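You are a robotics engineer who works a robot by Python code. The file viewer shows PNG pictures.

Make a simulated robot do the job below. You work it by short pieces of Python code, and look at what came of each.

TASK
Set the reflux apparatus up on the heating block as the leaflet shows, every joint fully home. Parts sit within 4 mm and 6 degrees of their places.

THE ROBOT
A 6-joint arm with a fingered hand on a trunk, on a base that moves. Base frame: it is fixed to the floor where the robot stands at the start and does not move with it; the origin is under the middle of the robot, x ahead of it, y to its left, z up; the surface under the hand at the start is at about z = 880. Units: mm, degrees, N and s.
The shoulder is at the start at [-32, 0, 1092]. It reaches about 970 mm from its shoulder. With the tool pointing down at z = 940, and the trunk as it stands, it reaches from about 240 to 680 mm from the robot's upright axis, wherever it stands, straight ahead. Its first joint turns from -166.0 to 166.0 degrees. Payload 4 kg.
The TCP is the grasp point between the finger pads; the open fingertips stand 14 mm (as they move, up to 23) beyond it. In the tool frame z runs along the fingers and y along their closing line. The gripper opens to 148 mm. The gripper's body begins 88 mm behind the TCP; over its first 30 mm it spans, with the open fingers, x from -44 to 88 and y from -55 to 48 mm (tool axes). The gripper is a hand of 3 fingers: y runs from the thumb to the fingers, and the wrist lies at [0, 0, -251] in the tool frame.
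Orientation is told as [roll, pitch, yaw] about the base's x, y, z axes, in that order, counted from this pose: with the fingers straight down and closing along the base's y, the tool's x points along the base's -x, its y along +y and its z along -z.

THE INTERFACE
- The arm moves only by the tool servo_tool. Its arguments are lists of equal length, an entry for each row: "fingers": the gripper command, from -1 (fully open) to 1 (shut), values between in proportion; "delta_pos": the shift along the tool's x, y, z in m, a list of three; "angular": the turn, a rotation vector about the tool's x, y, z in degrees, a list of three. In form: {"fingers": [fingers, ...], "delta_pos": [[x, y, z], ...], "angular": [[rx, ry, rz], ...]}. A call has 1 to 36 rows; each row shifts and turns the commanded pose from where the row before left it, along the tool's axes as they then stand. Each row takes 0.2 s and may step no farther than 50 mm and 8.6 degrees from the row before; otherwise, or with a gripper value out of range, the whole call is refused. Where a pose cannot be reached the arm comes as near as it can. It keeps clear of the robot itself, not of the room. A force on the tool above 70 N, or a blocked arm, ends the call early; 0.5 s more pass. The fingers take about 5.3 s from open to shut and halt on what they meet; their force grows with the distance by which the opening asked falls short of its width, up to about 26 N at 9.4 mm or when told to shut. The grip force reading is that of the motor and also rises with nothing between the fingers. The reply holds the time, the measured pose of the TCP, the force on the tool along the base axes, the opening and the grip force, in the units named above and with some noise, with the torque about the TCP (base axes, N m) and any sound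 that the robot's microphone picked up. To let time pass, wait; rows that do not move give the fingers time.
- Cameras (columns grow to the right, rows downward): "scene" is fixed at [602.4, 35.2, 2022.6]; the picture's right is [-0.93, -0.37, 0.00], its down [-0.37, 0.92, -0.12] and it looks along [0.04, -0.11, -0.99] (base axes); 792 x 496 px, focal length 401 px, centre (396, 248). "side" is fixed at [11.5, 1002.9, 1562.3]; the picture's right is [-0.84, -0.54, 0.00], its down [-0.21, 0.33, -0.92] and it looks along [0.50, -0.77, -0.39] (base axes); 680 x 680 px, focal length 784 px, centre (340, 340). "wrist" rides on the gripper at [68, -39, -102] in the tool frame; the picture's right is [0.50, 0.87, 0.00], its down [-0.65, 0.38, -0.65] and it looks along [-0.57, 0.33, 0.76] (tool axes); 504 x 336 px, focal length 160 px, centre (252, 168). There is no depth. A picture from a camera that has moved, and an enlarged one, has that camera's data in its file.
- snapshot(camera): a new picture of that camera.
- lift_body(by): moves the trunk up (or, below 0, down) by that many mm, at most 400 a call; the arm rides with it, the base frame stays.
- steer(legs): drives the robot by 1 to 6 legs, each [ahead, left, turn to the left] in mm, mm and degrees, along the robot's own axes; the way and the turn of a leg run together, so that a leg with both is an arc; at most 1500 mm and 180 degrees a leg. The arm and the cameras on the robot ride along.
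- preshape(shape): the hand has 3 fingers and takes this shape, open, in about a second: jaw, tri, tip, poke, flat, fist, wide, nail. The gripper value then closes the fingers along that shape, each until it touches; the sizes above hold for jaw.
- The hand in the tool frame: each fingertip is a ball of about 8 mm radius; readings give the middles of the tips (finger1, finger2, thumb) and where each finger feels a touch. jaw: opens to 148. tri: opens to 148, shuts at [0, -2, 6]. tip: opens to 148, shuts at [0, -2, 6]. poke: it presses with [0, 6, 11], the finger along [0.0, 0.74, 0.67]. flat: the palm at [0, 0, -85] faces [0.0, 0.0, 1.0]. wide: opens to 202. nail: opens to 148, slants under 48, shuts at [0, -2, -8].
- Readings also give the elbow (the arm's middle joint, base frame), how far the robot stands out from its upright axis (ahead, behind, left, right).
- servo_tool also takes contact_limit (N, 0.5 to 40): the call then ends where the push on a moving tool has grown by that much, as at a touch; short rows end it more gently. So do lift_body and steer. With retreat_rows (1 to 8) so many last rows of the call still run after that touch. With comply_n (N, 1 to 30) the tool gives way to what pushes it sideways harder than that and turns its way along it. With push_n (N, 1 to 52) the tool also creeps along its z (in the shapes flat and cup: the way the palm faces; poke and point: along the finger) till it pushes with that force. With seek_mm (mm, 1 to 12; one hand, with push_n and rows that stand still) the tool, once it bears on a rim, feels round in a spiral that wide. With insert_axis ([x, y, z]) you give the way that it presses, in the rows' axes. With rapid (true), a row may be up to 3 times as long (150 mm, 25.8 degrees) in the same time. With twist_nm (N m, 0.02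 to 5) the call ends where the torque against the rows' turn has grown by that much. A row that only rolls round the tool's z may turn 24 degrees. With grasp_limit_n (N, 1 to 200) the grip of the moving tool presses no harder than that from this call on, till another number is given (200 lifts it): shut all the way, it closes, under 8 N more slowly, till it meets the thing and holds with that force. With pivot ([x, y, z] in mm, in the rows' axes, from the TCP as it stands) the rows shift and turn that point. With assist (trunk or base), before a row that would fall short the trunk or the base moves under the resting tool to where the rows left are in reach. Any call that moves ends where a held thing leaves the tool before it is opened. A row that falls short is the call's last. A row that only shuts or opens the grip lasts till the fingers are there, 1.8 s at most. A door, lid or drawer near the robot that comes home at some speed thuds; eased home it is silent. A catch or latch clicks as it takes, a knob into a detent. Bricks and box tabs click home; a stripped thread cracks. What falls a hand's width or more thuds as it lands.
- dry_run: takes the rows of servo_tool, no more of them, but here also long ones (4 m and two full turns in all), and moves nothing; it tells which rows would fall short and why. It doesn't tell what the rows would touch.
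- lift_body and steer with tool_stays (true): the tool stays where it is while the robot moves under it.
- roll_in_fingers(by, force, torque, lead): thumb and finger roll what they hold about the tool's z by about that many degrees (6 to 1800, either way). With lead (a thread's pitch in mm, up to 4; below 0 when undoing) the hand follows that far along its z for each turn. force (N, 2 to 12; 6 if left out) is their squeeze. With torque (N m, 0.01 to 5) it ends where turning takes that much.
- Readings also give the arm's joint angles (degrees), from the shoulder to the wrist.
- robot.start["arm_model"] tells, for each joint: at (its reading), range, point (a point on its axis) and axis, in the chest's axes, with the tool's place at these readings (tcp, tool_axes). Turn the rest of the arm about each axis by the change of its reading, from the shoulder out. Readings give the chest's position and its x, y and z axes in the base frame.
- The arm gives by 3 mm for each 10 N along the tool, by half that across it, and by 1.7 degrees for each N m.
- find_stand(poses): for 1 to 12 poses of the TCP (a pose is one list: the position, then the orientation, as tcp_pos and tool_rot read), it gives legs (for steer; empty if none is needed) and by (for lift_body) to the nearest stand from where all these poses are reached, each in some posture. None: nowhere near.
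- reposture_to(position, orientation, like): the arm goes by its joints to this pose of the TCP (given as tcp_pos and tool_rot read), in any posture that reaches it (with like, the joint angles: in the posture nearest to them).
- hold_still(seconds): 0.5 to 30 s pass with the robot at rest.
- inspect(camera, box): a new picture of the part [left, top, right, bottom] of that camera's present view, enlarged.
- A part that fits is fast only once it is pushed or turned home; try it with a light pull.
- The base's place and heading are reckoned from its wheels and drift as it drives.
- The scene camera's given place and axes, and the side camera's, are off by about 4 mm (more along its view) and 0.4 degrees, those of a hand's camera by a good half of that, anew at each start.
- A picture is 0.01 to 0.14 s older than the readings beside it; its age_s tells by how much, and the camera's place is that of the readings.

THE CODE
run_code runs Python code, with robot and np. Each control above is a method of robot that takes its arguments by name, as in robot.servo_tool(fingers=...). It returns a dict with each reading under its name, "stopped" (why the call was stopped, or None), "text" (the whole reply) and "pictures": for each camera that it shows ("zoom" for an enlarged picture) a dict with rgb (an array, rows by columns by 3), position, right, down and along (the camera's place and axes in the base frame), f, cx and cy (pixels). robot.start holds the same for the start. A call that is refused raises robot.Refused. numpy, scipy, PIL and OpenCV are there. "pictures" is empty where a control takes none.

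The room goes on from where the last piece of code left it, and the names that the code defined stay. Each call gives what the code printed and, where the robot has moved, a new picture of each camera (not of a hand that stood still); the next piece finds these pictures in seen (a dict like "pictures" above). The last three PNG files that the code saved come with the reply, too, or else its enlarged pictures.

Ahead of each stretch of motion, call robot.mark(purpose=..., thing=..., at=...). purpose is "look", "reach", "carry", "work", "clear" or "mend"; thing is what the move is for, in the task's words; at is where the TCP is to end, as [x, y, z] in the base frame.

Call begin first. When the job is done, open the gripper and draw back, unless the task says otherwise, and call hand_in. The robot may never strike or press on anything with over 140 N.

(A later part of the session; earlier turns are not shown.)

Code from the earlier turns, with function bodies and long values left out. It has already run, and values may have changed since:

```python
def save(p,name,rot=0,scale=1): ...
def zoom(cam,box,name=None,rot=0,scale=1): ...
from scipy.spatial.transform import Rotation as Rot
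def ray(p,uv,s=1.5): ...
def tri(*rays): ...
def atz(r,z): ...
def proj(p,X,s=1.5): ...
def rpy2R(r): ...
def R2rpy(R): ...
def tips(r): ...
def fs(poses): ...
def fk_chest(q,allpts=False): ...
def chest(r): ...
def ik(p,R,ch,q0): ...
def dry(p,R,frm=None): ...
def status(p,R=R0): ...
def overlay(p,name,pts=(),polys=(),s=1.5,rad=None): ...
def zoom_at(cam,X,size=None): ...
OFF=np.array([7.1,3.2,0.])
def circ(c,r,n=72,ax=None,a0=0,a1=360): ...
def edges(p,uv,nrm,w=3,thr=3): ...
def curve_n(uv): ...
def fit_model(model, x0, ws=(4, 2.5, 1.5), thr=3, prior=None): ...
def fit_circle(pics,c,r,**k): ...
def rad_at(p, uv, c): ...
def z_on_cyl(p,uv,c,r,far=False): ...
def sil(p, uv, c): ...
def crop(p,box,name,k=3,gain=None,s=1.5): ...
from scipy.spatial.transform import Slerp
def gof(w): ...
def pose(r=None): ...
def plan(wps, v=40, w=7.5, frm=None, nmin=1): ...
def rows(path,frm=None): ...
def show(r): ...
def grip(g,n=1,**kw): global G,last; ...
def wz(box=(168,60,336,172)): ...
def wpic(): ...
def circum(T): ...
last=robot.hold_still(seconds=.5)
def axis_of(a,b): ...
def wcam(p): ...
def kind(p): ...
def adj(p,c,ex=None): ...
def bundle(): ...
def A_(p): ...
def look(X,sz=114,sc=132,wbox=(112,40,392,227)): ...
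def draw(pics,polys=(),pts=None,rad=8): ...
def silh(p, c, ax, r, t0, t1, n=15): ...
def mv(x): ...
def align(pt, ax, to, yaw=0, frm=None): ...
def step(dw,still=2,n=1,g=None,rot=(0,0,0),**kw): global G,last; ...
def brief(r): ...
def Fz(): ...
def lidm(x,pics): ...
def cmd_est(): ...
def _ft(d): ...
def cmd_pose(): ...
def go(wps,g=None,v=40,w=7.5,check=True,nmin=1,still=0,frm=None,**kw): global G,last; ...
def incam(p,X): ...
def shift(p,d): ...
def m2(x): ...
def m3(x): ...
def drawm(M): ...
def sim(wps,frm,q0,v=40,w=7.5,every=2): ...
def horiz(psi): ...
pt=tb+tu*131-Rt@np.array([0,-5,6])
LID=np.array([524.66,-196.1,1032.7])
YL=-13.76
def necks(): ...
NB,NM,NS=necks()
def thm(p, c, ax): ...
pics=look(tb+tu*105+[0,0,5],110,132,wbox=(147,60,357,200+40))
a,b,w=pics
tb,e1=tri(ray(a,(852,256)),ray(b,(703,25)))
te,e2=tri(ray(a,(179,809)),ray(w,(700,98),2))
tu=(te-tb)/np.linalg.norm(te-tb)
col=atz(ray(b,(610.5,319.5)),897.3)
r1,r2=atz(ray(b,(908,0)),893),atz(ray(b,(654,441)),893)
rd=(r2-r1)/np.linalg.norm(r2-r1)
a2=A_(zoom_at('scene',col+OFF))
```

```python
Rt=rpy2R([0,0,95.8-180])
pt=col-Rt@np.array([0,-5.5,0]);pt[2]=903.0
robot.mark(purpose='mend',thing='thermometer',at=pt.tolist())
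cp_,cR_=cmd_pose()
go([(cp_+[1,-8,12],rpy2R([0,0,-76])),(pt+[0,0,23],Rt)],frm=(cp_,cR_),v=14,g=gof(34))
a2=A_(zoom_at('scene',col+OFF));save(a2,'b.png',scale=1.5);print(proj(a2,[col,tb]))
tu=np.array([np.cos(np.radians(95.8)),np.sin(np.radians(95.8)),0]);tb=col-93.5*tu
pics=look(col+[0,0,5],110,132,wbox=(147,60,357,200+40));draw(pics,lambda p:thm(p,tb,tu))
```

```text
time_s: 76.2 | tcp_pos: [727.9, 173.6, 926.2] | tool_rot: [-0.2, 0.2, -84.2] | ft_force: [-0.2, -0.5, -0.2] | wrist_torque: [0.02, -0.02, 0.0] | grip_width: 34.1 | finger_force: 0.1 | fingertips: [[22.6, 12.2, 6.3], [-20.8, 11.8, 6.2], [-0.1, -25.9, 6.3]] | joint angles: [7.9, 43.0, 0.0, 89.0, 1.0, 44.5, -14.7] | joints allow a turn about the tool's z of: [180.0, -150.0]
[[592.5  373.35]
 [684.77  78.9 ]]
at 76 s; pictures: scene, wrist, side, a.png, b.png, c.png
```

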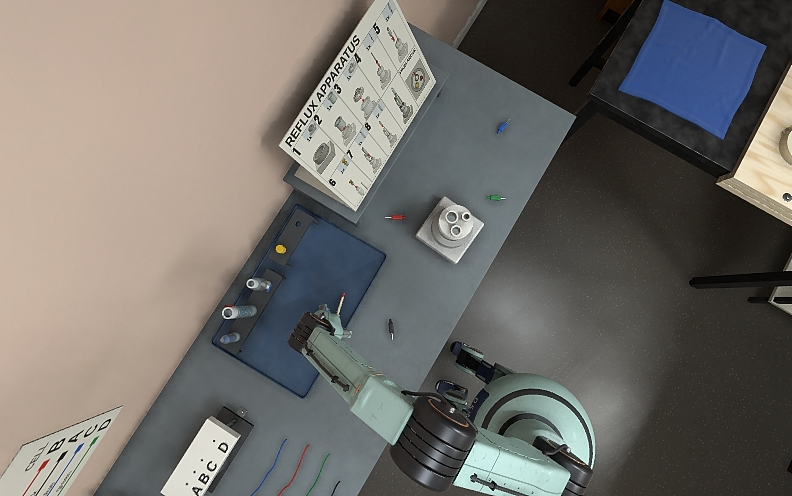

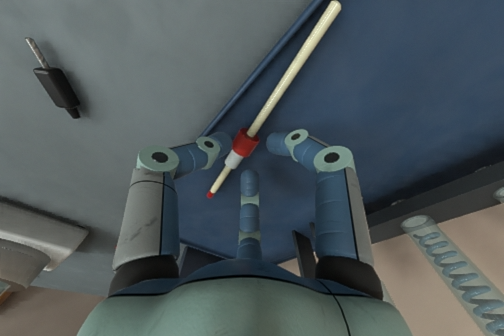

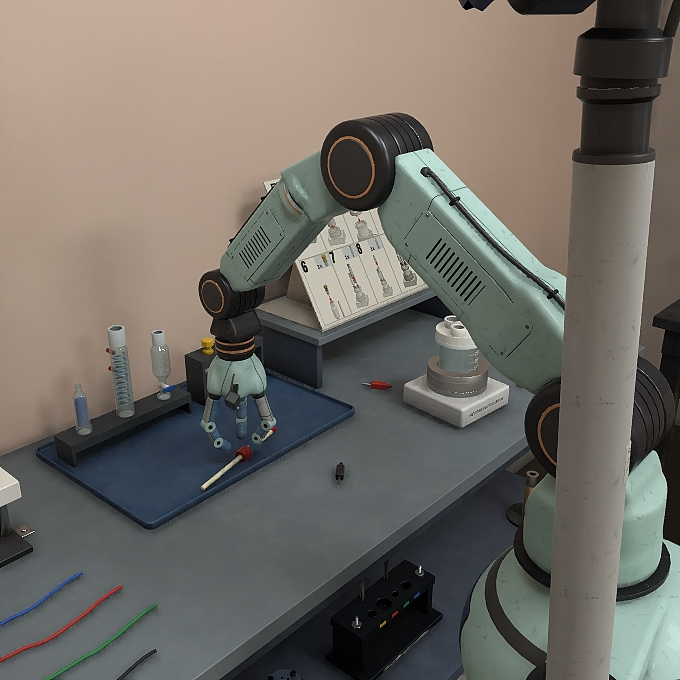

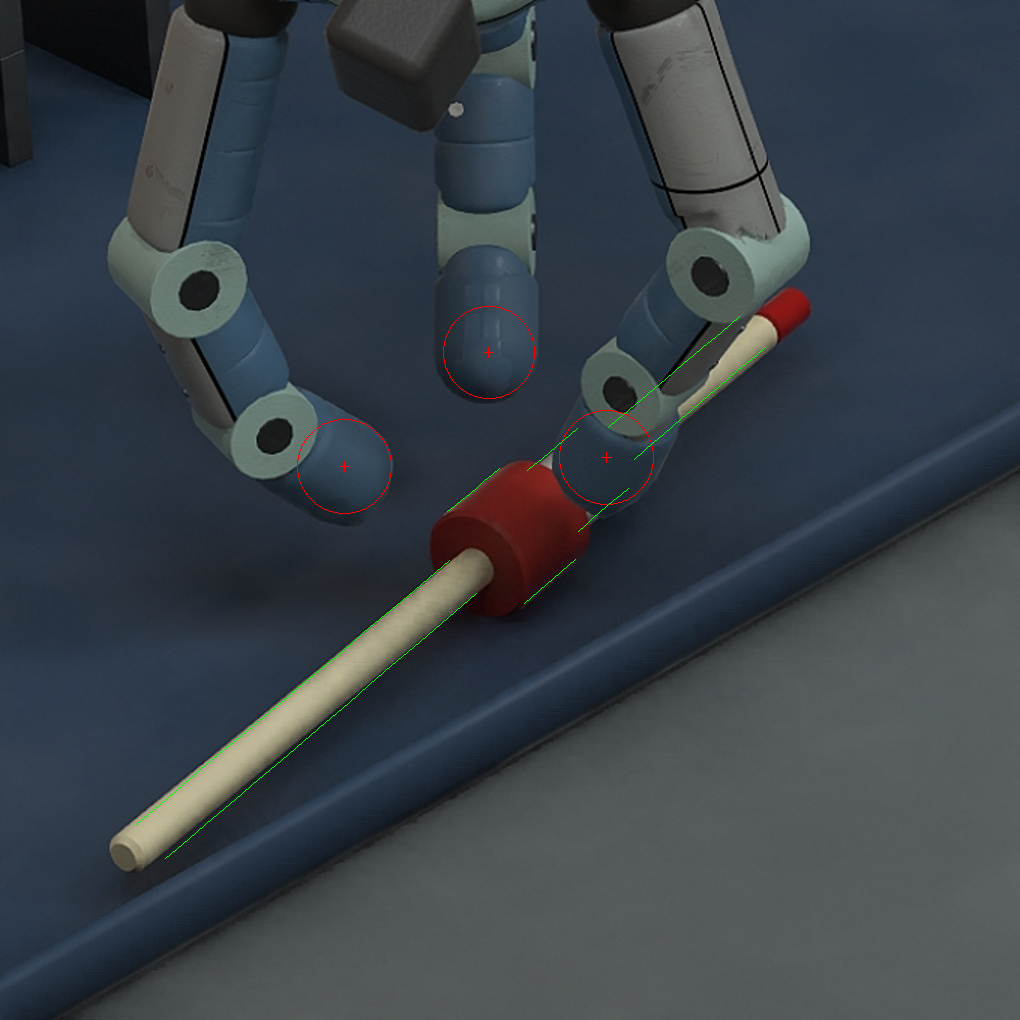

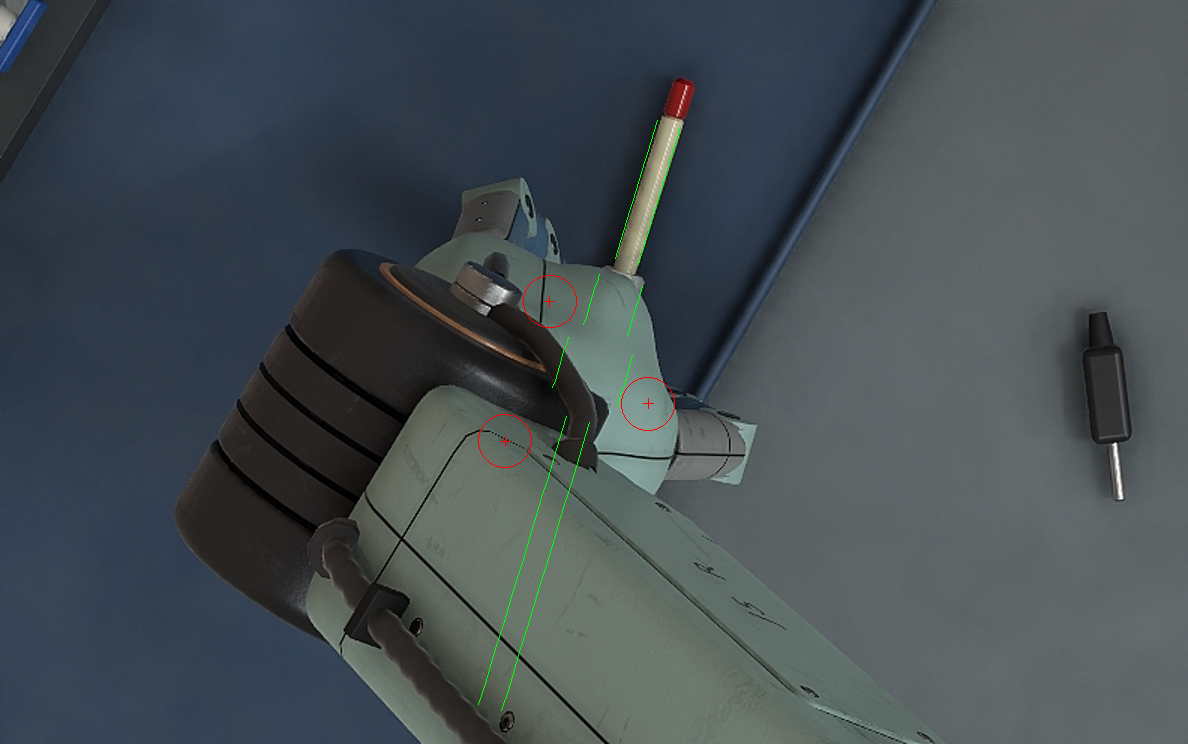

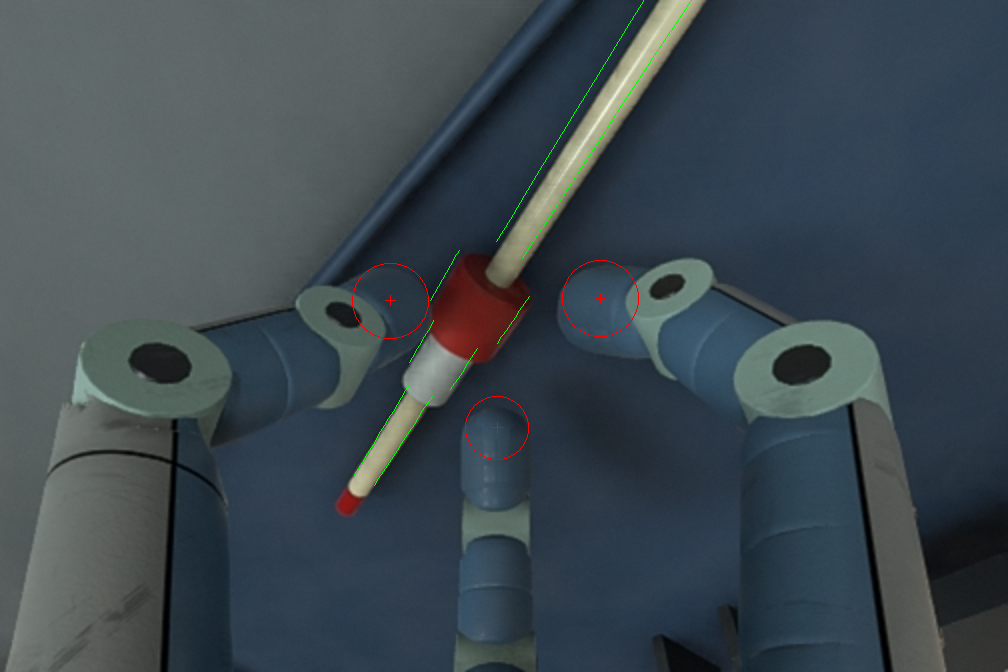

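```python
go([(pt+[0,0,-0.5],Rt)],v=5,contact_limit=4)
if not last['stopped'] and not any(last.get('touch') or []):
    grip(1,2,grasp_limit_n=9)
pics=look(col+[0,0,5],110,132,wbox=(147,60,357,200+40));draw(pics,lambda p:thm(p,tb,tu))
```

```text
time_s: 77.9 | tcp_pos: [729.3, 171.9, 902.6] | tool_rot: [-0.2, 0.2, -84.1] | ft_force: [0.4, 0.1, -0.6] | wrist_torque: [-0.01, 0.0, -0.01] | grip_width: 34.1 | finger_force: 0.2 | fingertips: [[22.6, 12.2, 6.3], [-20.8, 11.8, 6.2], [-0.1, -25.9, 6.3]] | joint angles: [7.9, 45.3, 0.0, 88.8, 0.9, 42.3, -14.7] | joints allow a turn about the tool's z of: [180.0, -150.0]
time_s: 79.5 | tcp_pos: [729.2, 171.8, 902.6] | tool_rot: [-0.2, 0.2, -84.1] | ft_force: [-0.4, 0.6, 0.1] | mean force: [0.09, 0.14, 0.28] | wrist_torque: [0.04, 0.01, 0.0] | grip_width: 20.8 | finger_force: 8.5 | fingertips: [[12.2, 7.1, 5.1], [-16.8, 11.1, 5.7], [-0.8, -19.4, 5.8]] | touch: [[7.5, 5.4, 5.4], [-13.3, 7.5, 5.2], [-0.8, -12.7, 6.4]] | joint angles: [7.9, 45.3, 0.0, 88.8, 1.0, 42.2, -14.7] | joints allow a turn about the tool's z of: [180.0, -150.0]
at 80 s; pictures: scene, wrist, side, a.png, b.png, c.png
```

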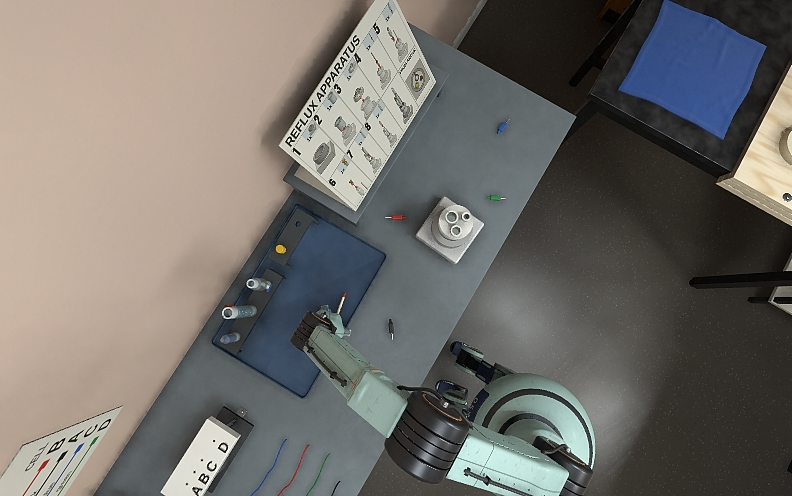

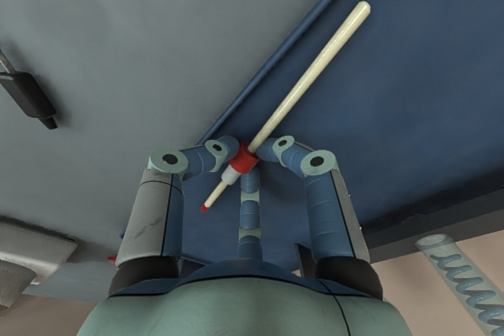

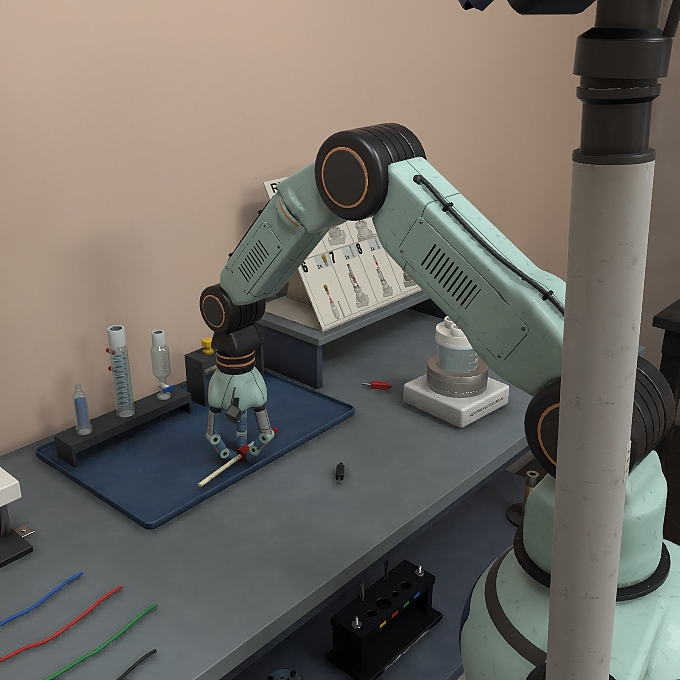

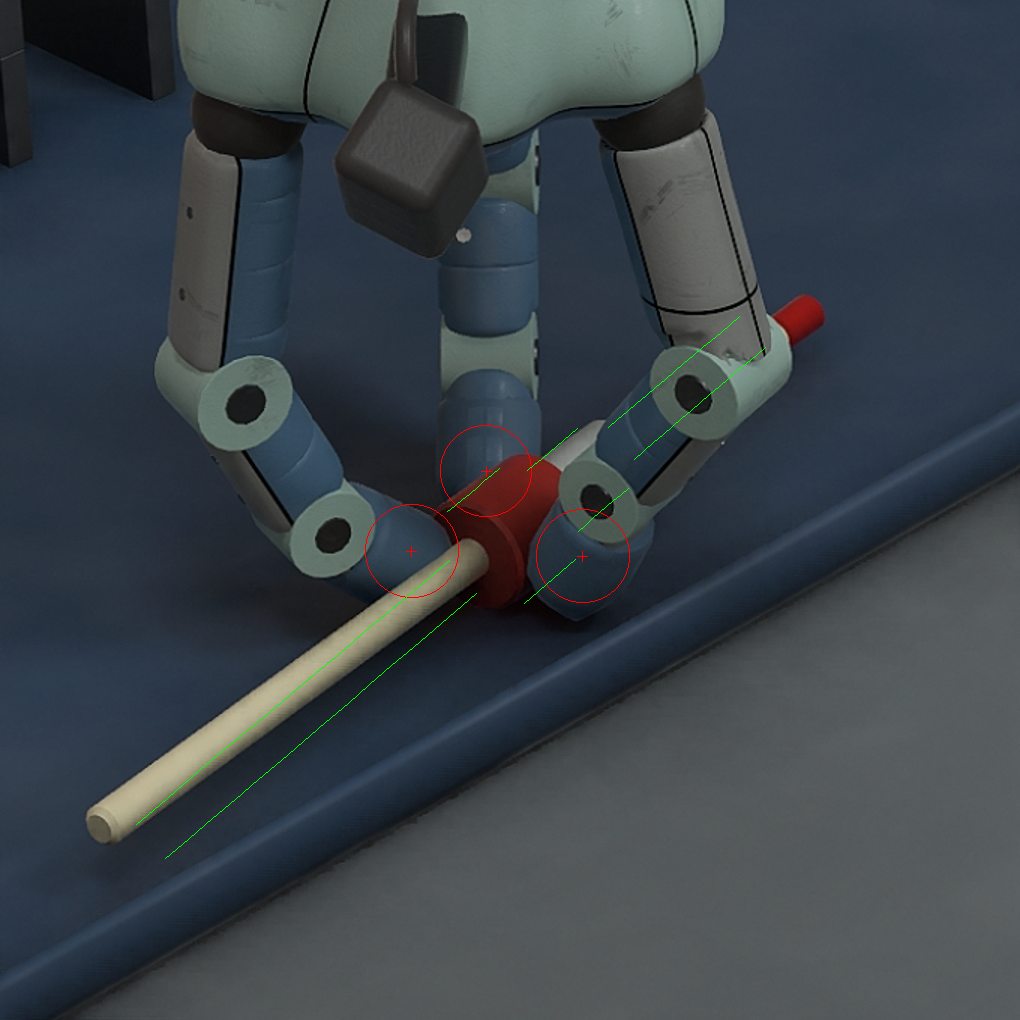

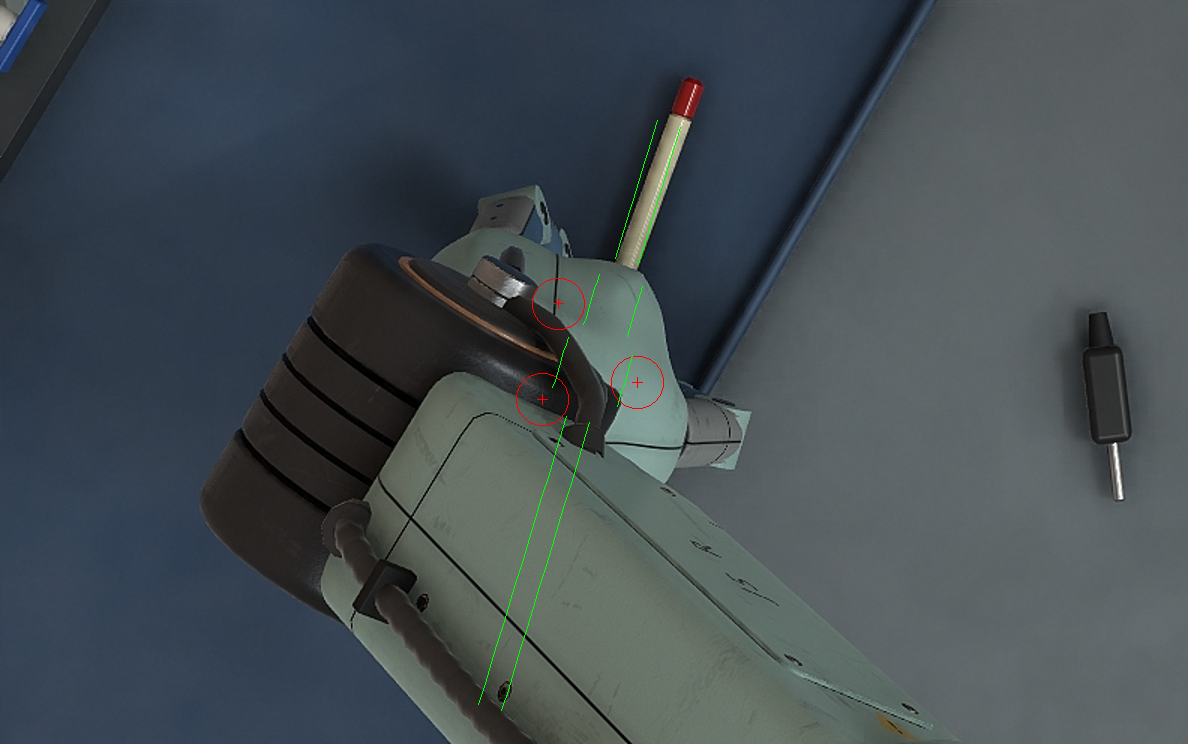

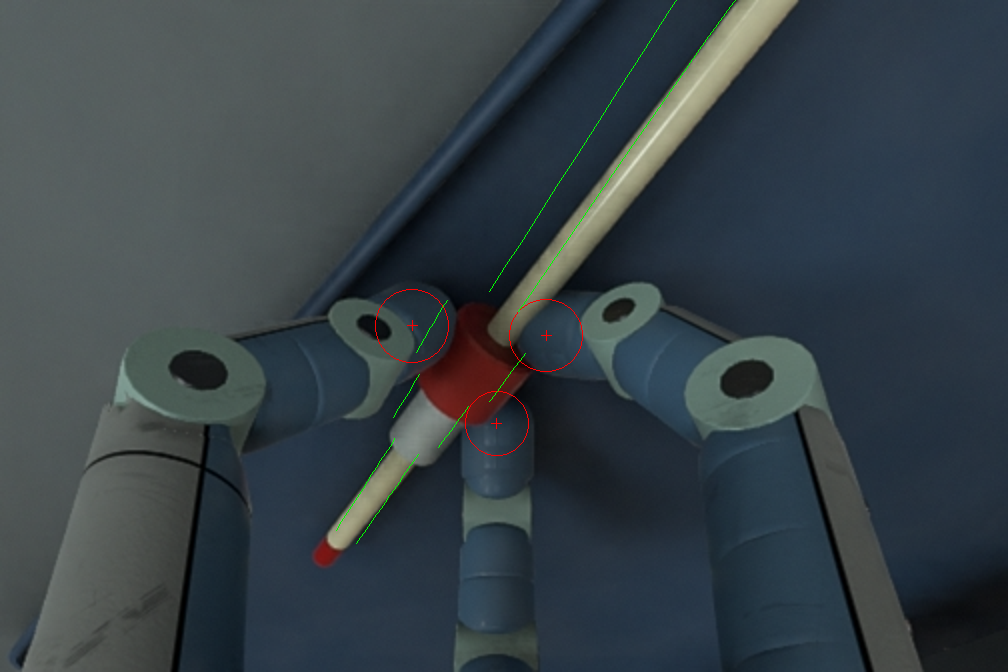

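```python
robot.mark(purpose='carry',thing='thermometer',at=[NS[0]-8,NS[1]-2,1060])
w0=pics[2]
step([0,0,14],still=2,n=4)
show(last)
pics=look(col+[0,0,14],120,132,wbox=(147,60,357,200+40));draw(pics,[],[])
def redblobs(p):
    from scipy.ndimage import label,center_of_mass
    a=np.asarray(p['rgb']).astype(float);m=(a[...,0]>1.9*a[...,1])&(a[...,0]>1.9*a[...,2])&(a[...,0]>50)
    L,n=label(m);return [(int((L==i).sum()),np.round(np.array(center_of_mass(L==i))[::-1]+.5,1)) for i in range(1,n+1) if (L==i).sum()>20]
print(redblobs(w0),redblobs(pics[2]))
```

```text
80.8 [729.8, 171.2, 915.6] [-0.2, 0.2, -84.1] F [-0.1, 0.38, -0.04] M [-0.03, 0.02, 0.03] w 20.1 6.1 []
time_s: 80.8 | tcp_pos: [729.8, 171.2, 915.6] | tool_rot: [-0.2, 0.2, -84.1] | ft_force: [0.2, 0.7, -0.9] | mean force: [-0.1, 0.38, -0.04] | wrist_torque: [-0.03, 0.02, 0.03] | grip_width: 20.1 | finger_force: 6.1 | fingertips: [[12.2, 7.1, 5.1], [-16.8, 11.1, 5.7], [-0.8, -19.4, 5.8]] | touch: [[9.6, 5.9, 6.5], [-12.9, 6.1, 6.1], [0.2, -13.8, 5.5]] | joint angles: [7.9, 43.9, 0.0, 88.8, 0.9, 43.6, -14.7] | joints allow a turn about the tool's z of: [180.0, -150.0]
[(1345, array([235.2, 191.5])), (100, array([162.8, 277.3]))] [(1592, array([234.6, 186.8])), (100, array([160.1, 275.4]))]
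at 81 s; pictures: scene, wrist, side, a.png, b.png, c.png
```

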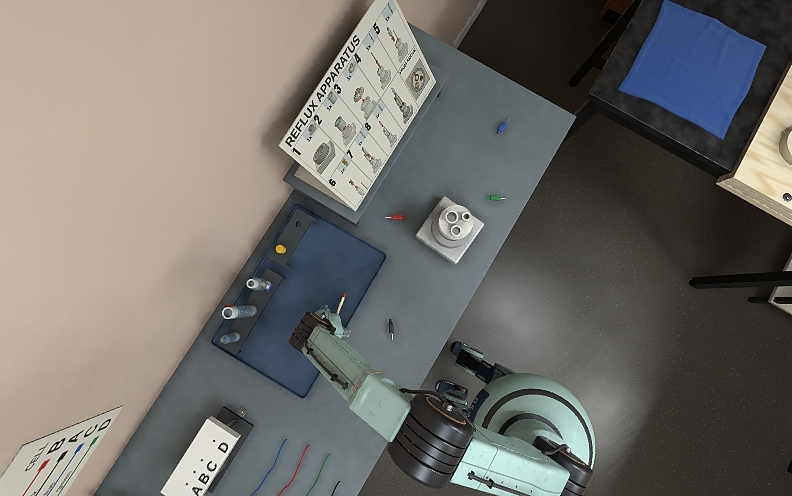

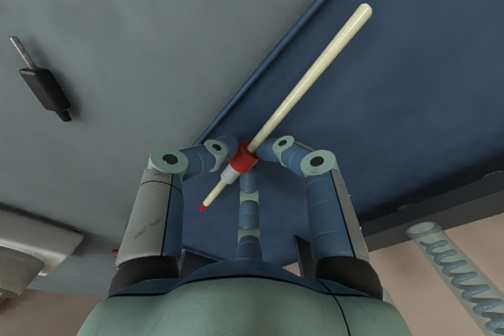

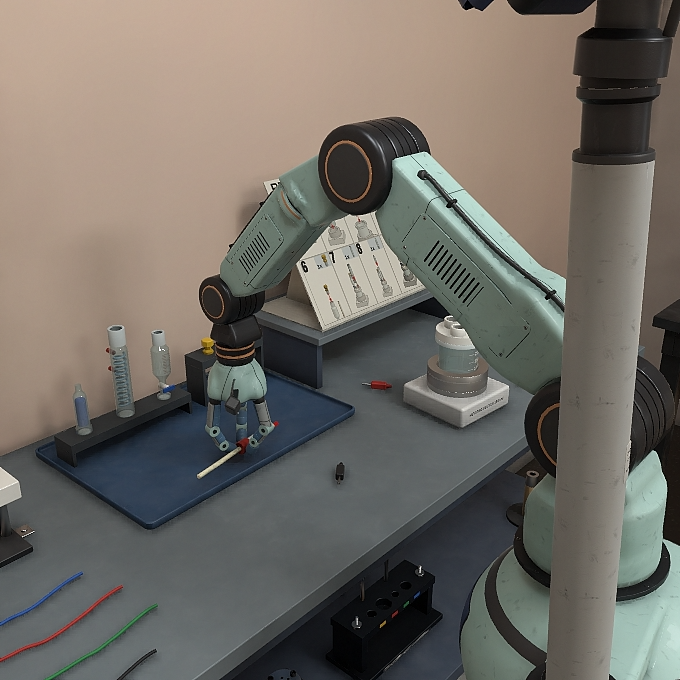

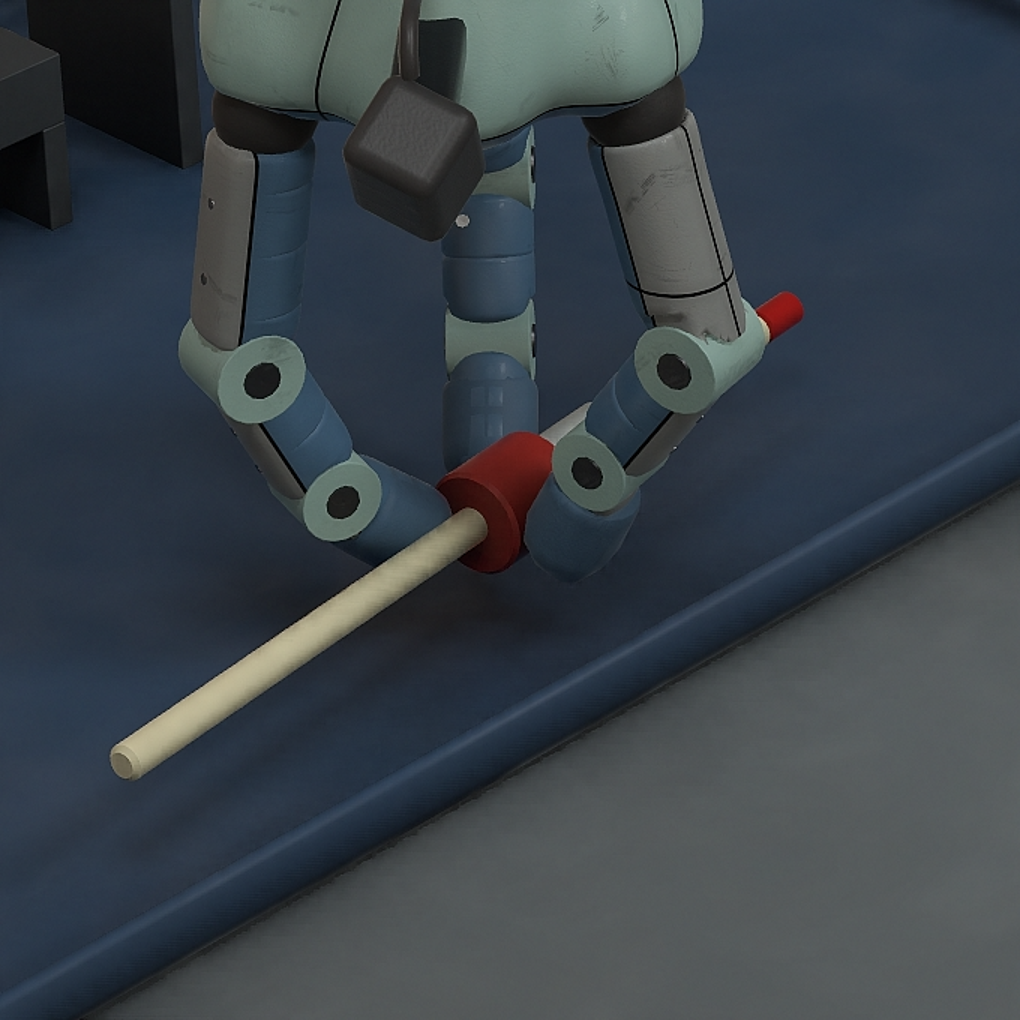

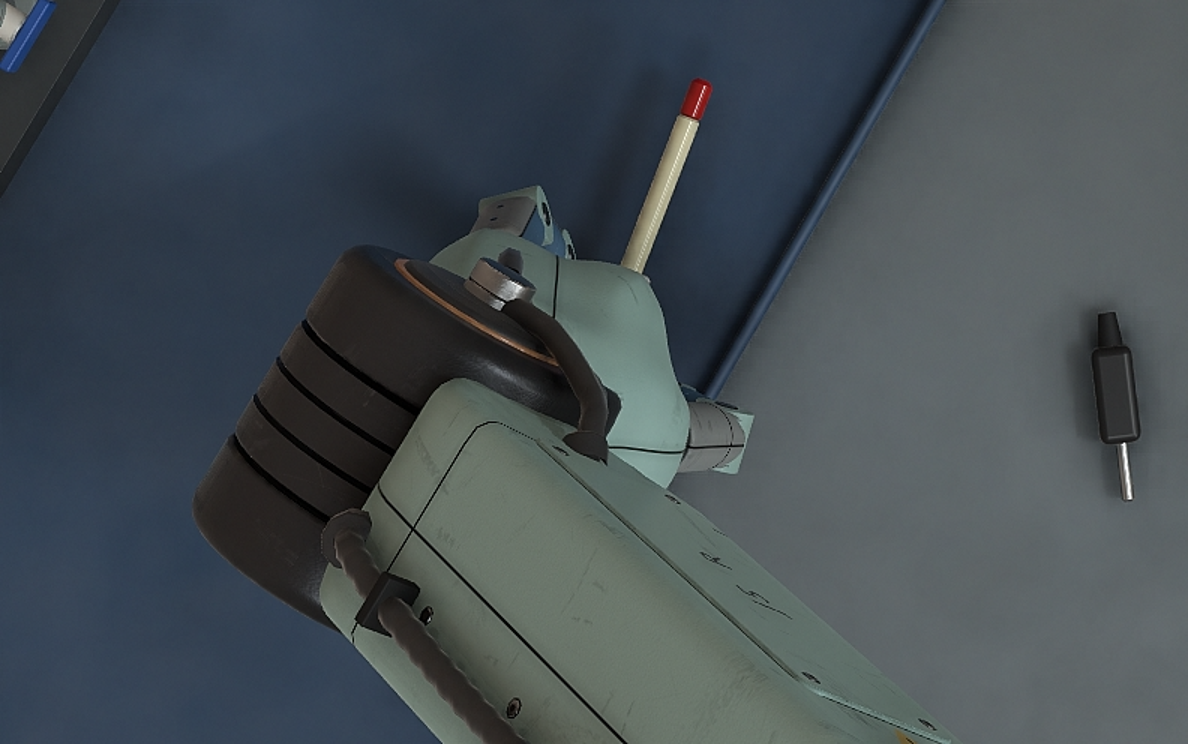

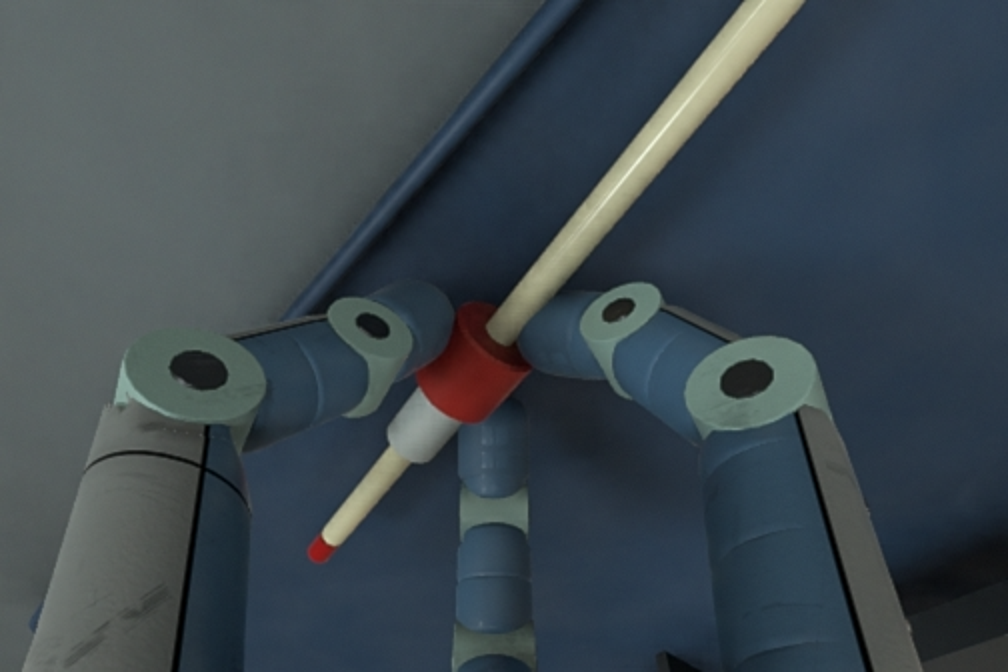

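```python
a,b,w=pics
tb,e1=tri(ray(a,(791,305)),ray(b,(703,80)));print(tb,e1)
last=robot.hold_still(seconds=1.0);show(last)
pics=look(col+[0,0,14],120,132,wbox=(147,60,357,200+40));print(redblobs(pics[2]))
def unit(az,el): return np.array([np.cos(np.radians(az))*np.cos(np.radians(el)),np.sin(np.radians(az))*np.cos(np.radians(el)),np.sin(np.radians(el))])
wf=A_(wpic());print(redblobs(wf))
o,d=ray(wf,(203,207),1);sh=(tb+5*tu)-(o+d*((tb+5*tu-o)@d));print(sh)
te,e2=tri(ray(a,(122,765)),ray(shift(wf,sh),(367,8.5),1));print(te,e2,np.linalg.norm(te-tb))
tu=(te-tb)/np.linalg.norm(te-tb)
cp_,cR_=cmd_pose();print(cR_.T@(tb-cp_),cR_.T@tu)
draw(pics,lambda p:thm(p,tb,tu),[])
```

```text
[728.73  76.77 908.11] [0.06580420837584107, 0.06580420837547422]
time_s: 81.8 | tcp_pos: [729.8, 171.2, 915.5] | tool_rot: [-0.2, 0.2, -84.1] | ft_force: [0.4, -0.1, 0.5] | mean force: [-0.11, -0.11, -0.15] | wrist_torque: [0.01, 0.01, -0.05] | grip_width: 20.5 | finger_force: 5.9 | fingertips: [[13.2, 8.3, 6.1], [-16.8, 11.1, 5.7], [-0.8, -19.4, 5.8]] | touch: [[8.2, 4.6, 6.3], [-12.6, 5.8, 5.8], [-0.3, -14.1, 5.6]] | joint angles: [7.9, 43.9, 0.0, 88.8, 0.9, 43.6, -14.7]
[(1433, array([234.8, 189.2])), (103, array([160.6, 275.8]))]
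[(468, array([243. , 159.5])), (25, array([202.9, 207.7]))]
[-0.97  1.17 -2.06]
[722.85 278.46 912.5 ] [0.31205592121968107, 0.31205592121962467] 201.8210643116651
[-95.4   -9.92   8.07] [ 1.    0.07 -0.02]
at 82 s; pictures: scene, wrist, side, a.png, b.png, c.png
```

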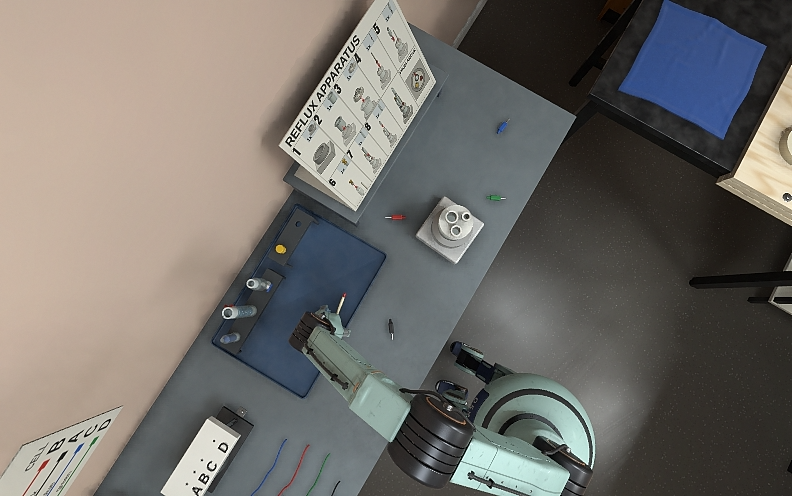

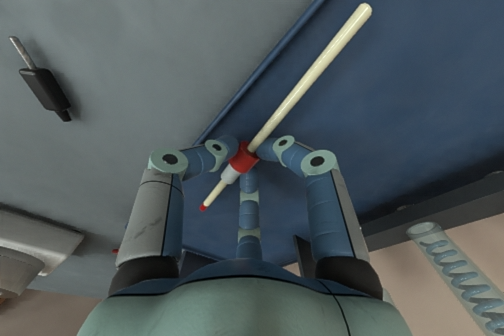

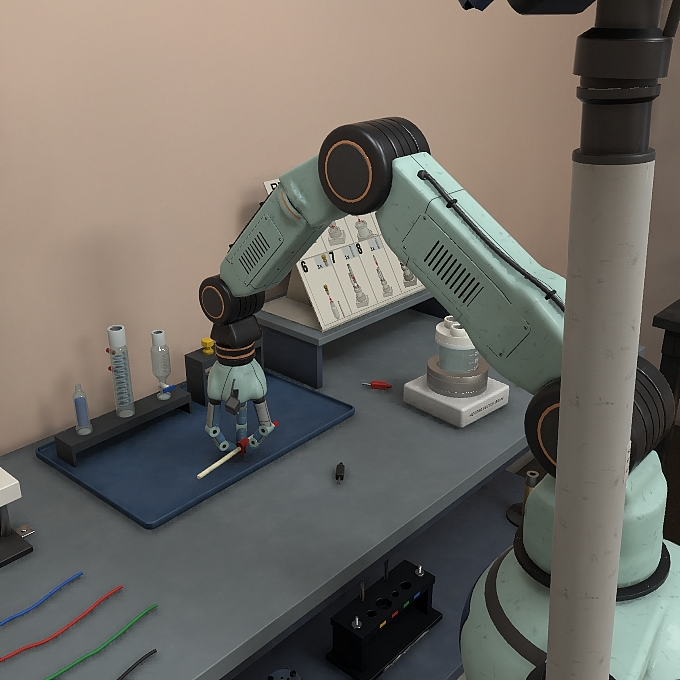

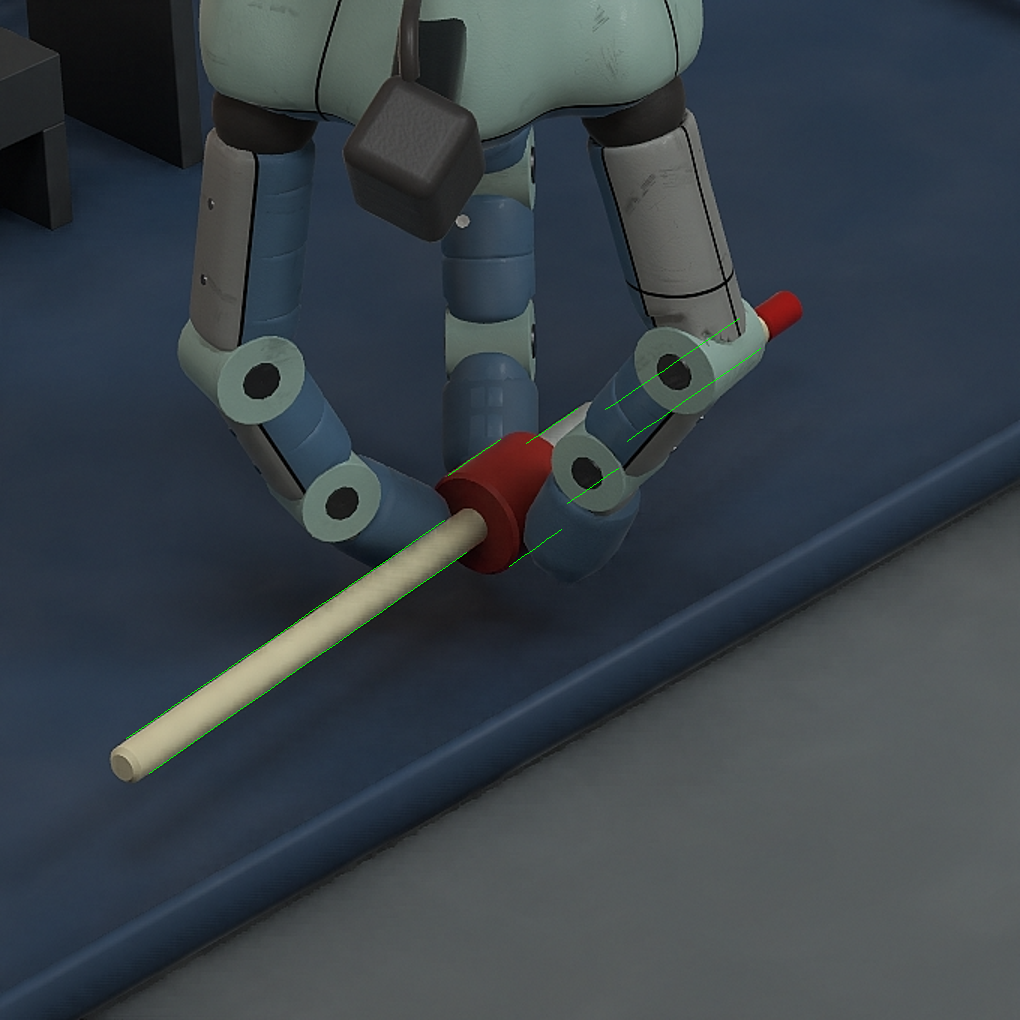

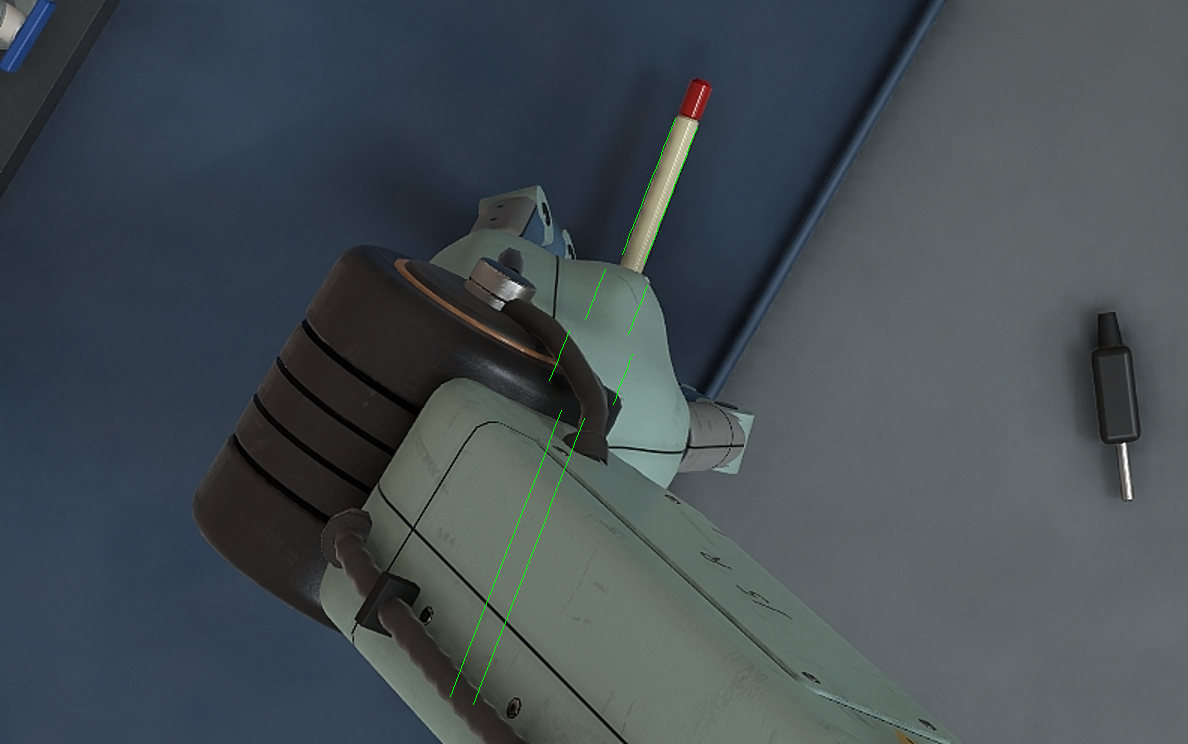

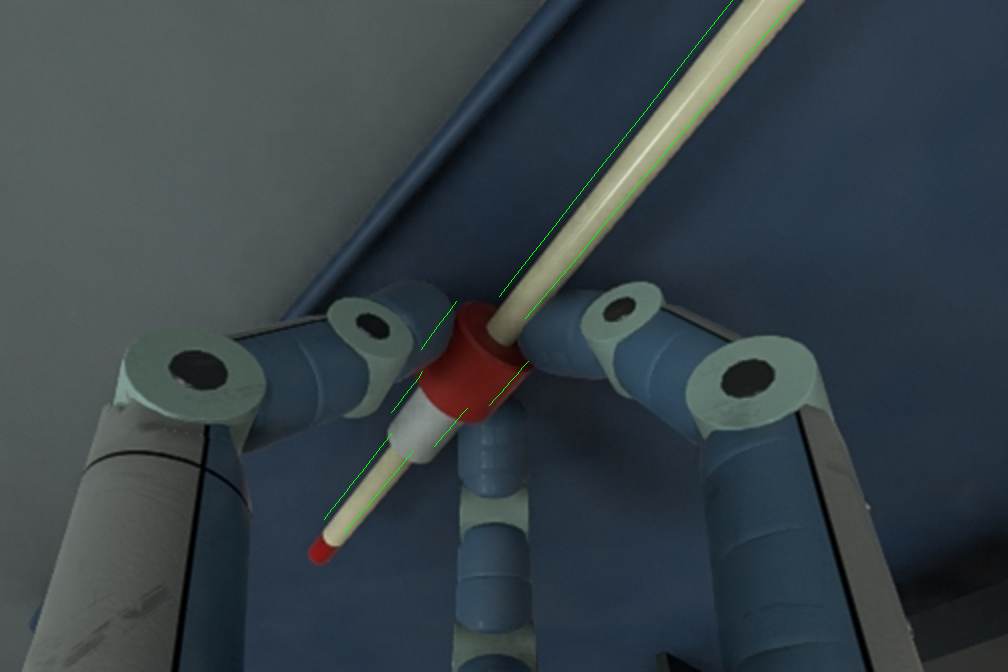

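```python
cp_,cR_=cmd_pose();hb,hu=cR_.T@(tb-cp_),cR_.T@tu
Rh=horiz(-20)
ph,Rh=align(Rh@hb,Rh@hu,NS+[0,0,12],frm=(np.zeros(3),Rh));print(ph)
sl=Slerp([0,1],Rot.from_matrix([cR_,Rh]))
wps=[(cp_+[-3,-5,45],sl(.02).as_matrix()),([650,40,1100],sl(.5).as_matrix()),(ph+[15,30,22],sl(.97).as_matrix()),(ph,Rh)]
path=plan(wps,26,5.5,frm=(cp_,cR_));print(len(path),[np.round(p+R@hb) for p,R in path[::3]])
go(wps,v=26,w=5.5,frm=(cp_,cR_))
cp_,cR_=cmd_pose();tb,tu=cp_+cR_@hb,cR_@hu
pics=look(NS+[0,0,90],170,132,wbox=(126,120,306,240));draw(pics,lambda p:thm(p,tb,tu)+[L for q,L in lidm(np.r_[LID,YL,0,0],[p])],[])
```

```text
[ 500.15 -215.29 1154.92]
28 [array([728.,  76., 919.]), array([711.,  66., 969.]), array([683.,  46., 997.]), array([ 653.,   20., 1015.]), array([ 625.,   -8., 1028.]), array([ 600.,  -38., 1041.]), array([ 571.,  -79., 1057.]), array([ 543., -127., 1072.]), array([ 521., -176., 1080.]), array([ 507., -215., 1059.])]
time_s: 87.8 | tcp_pos: [500.0, -216.4, 1154.4] | tool_rot: [75.4, 85.7, -124.5] | ft_force: [0.0, -0.4, -0.5] | wrist_torque: [-0.01, -0.01, -0.02] | grip_width: 20.5 | finger_force: 6.3 | fingertips: [[13.2, 8.3, 6.1], [-16.8, 11.1, 5.7], [-0.8, -19.4, 5.8]] | touch: [[9.9, 3.9, 5.6], [-13.4, 5.2, 6.0], [0.2, -14.2, 5.7]] | joint angles: [75.6, 31.0, 0.0, 126.3, 123.0, 79.9, -73.9] | joints allow a turn about the tool's z of: [240.0, -90.0]
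at 88 s; pictures: scene, wrist, side, a.png, b.png, c.png
```

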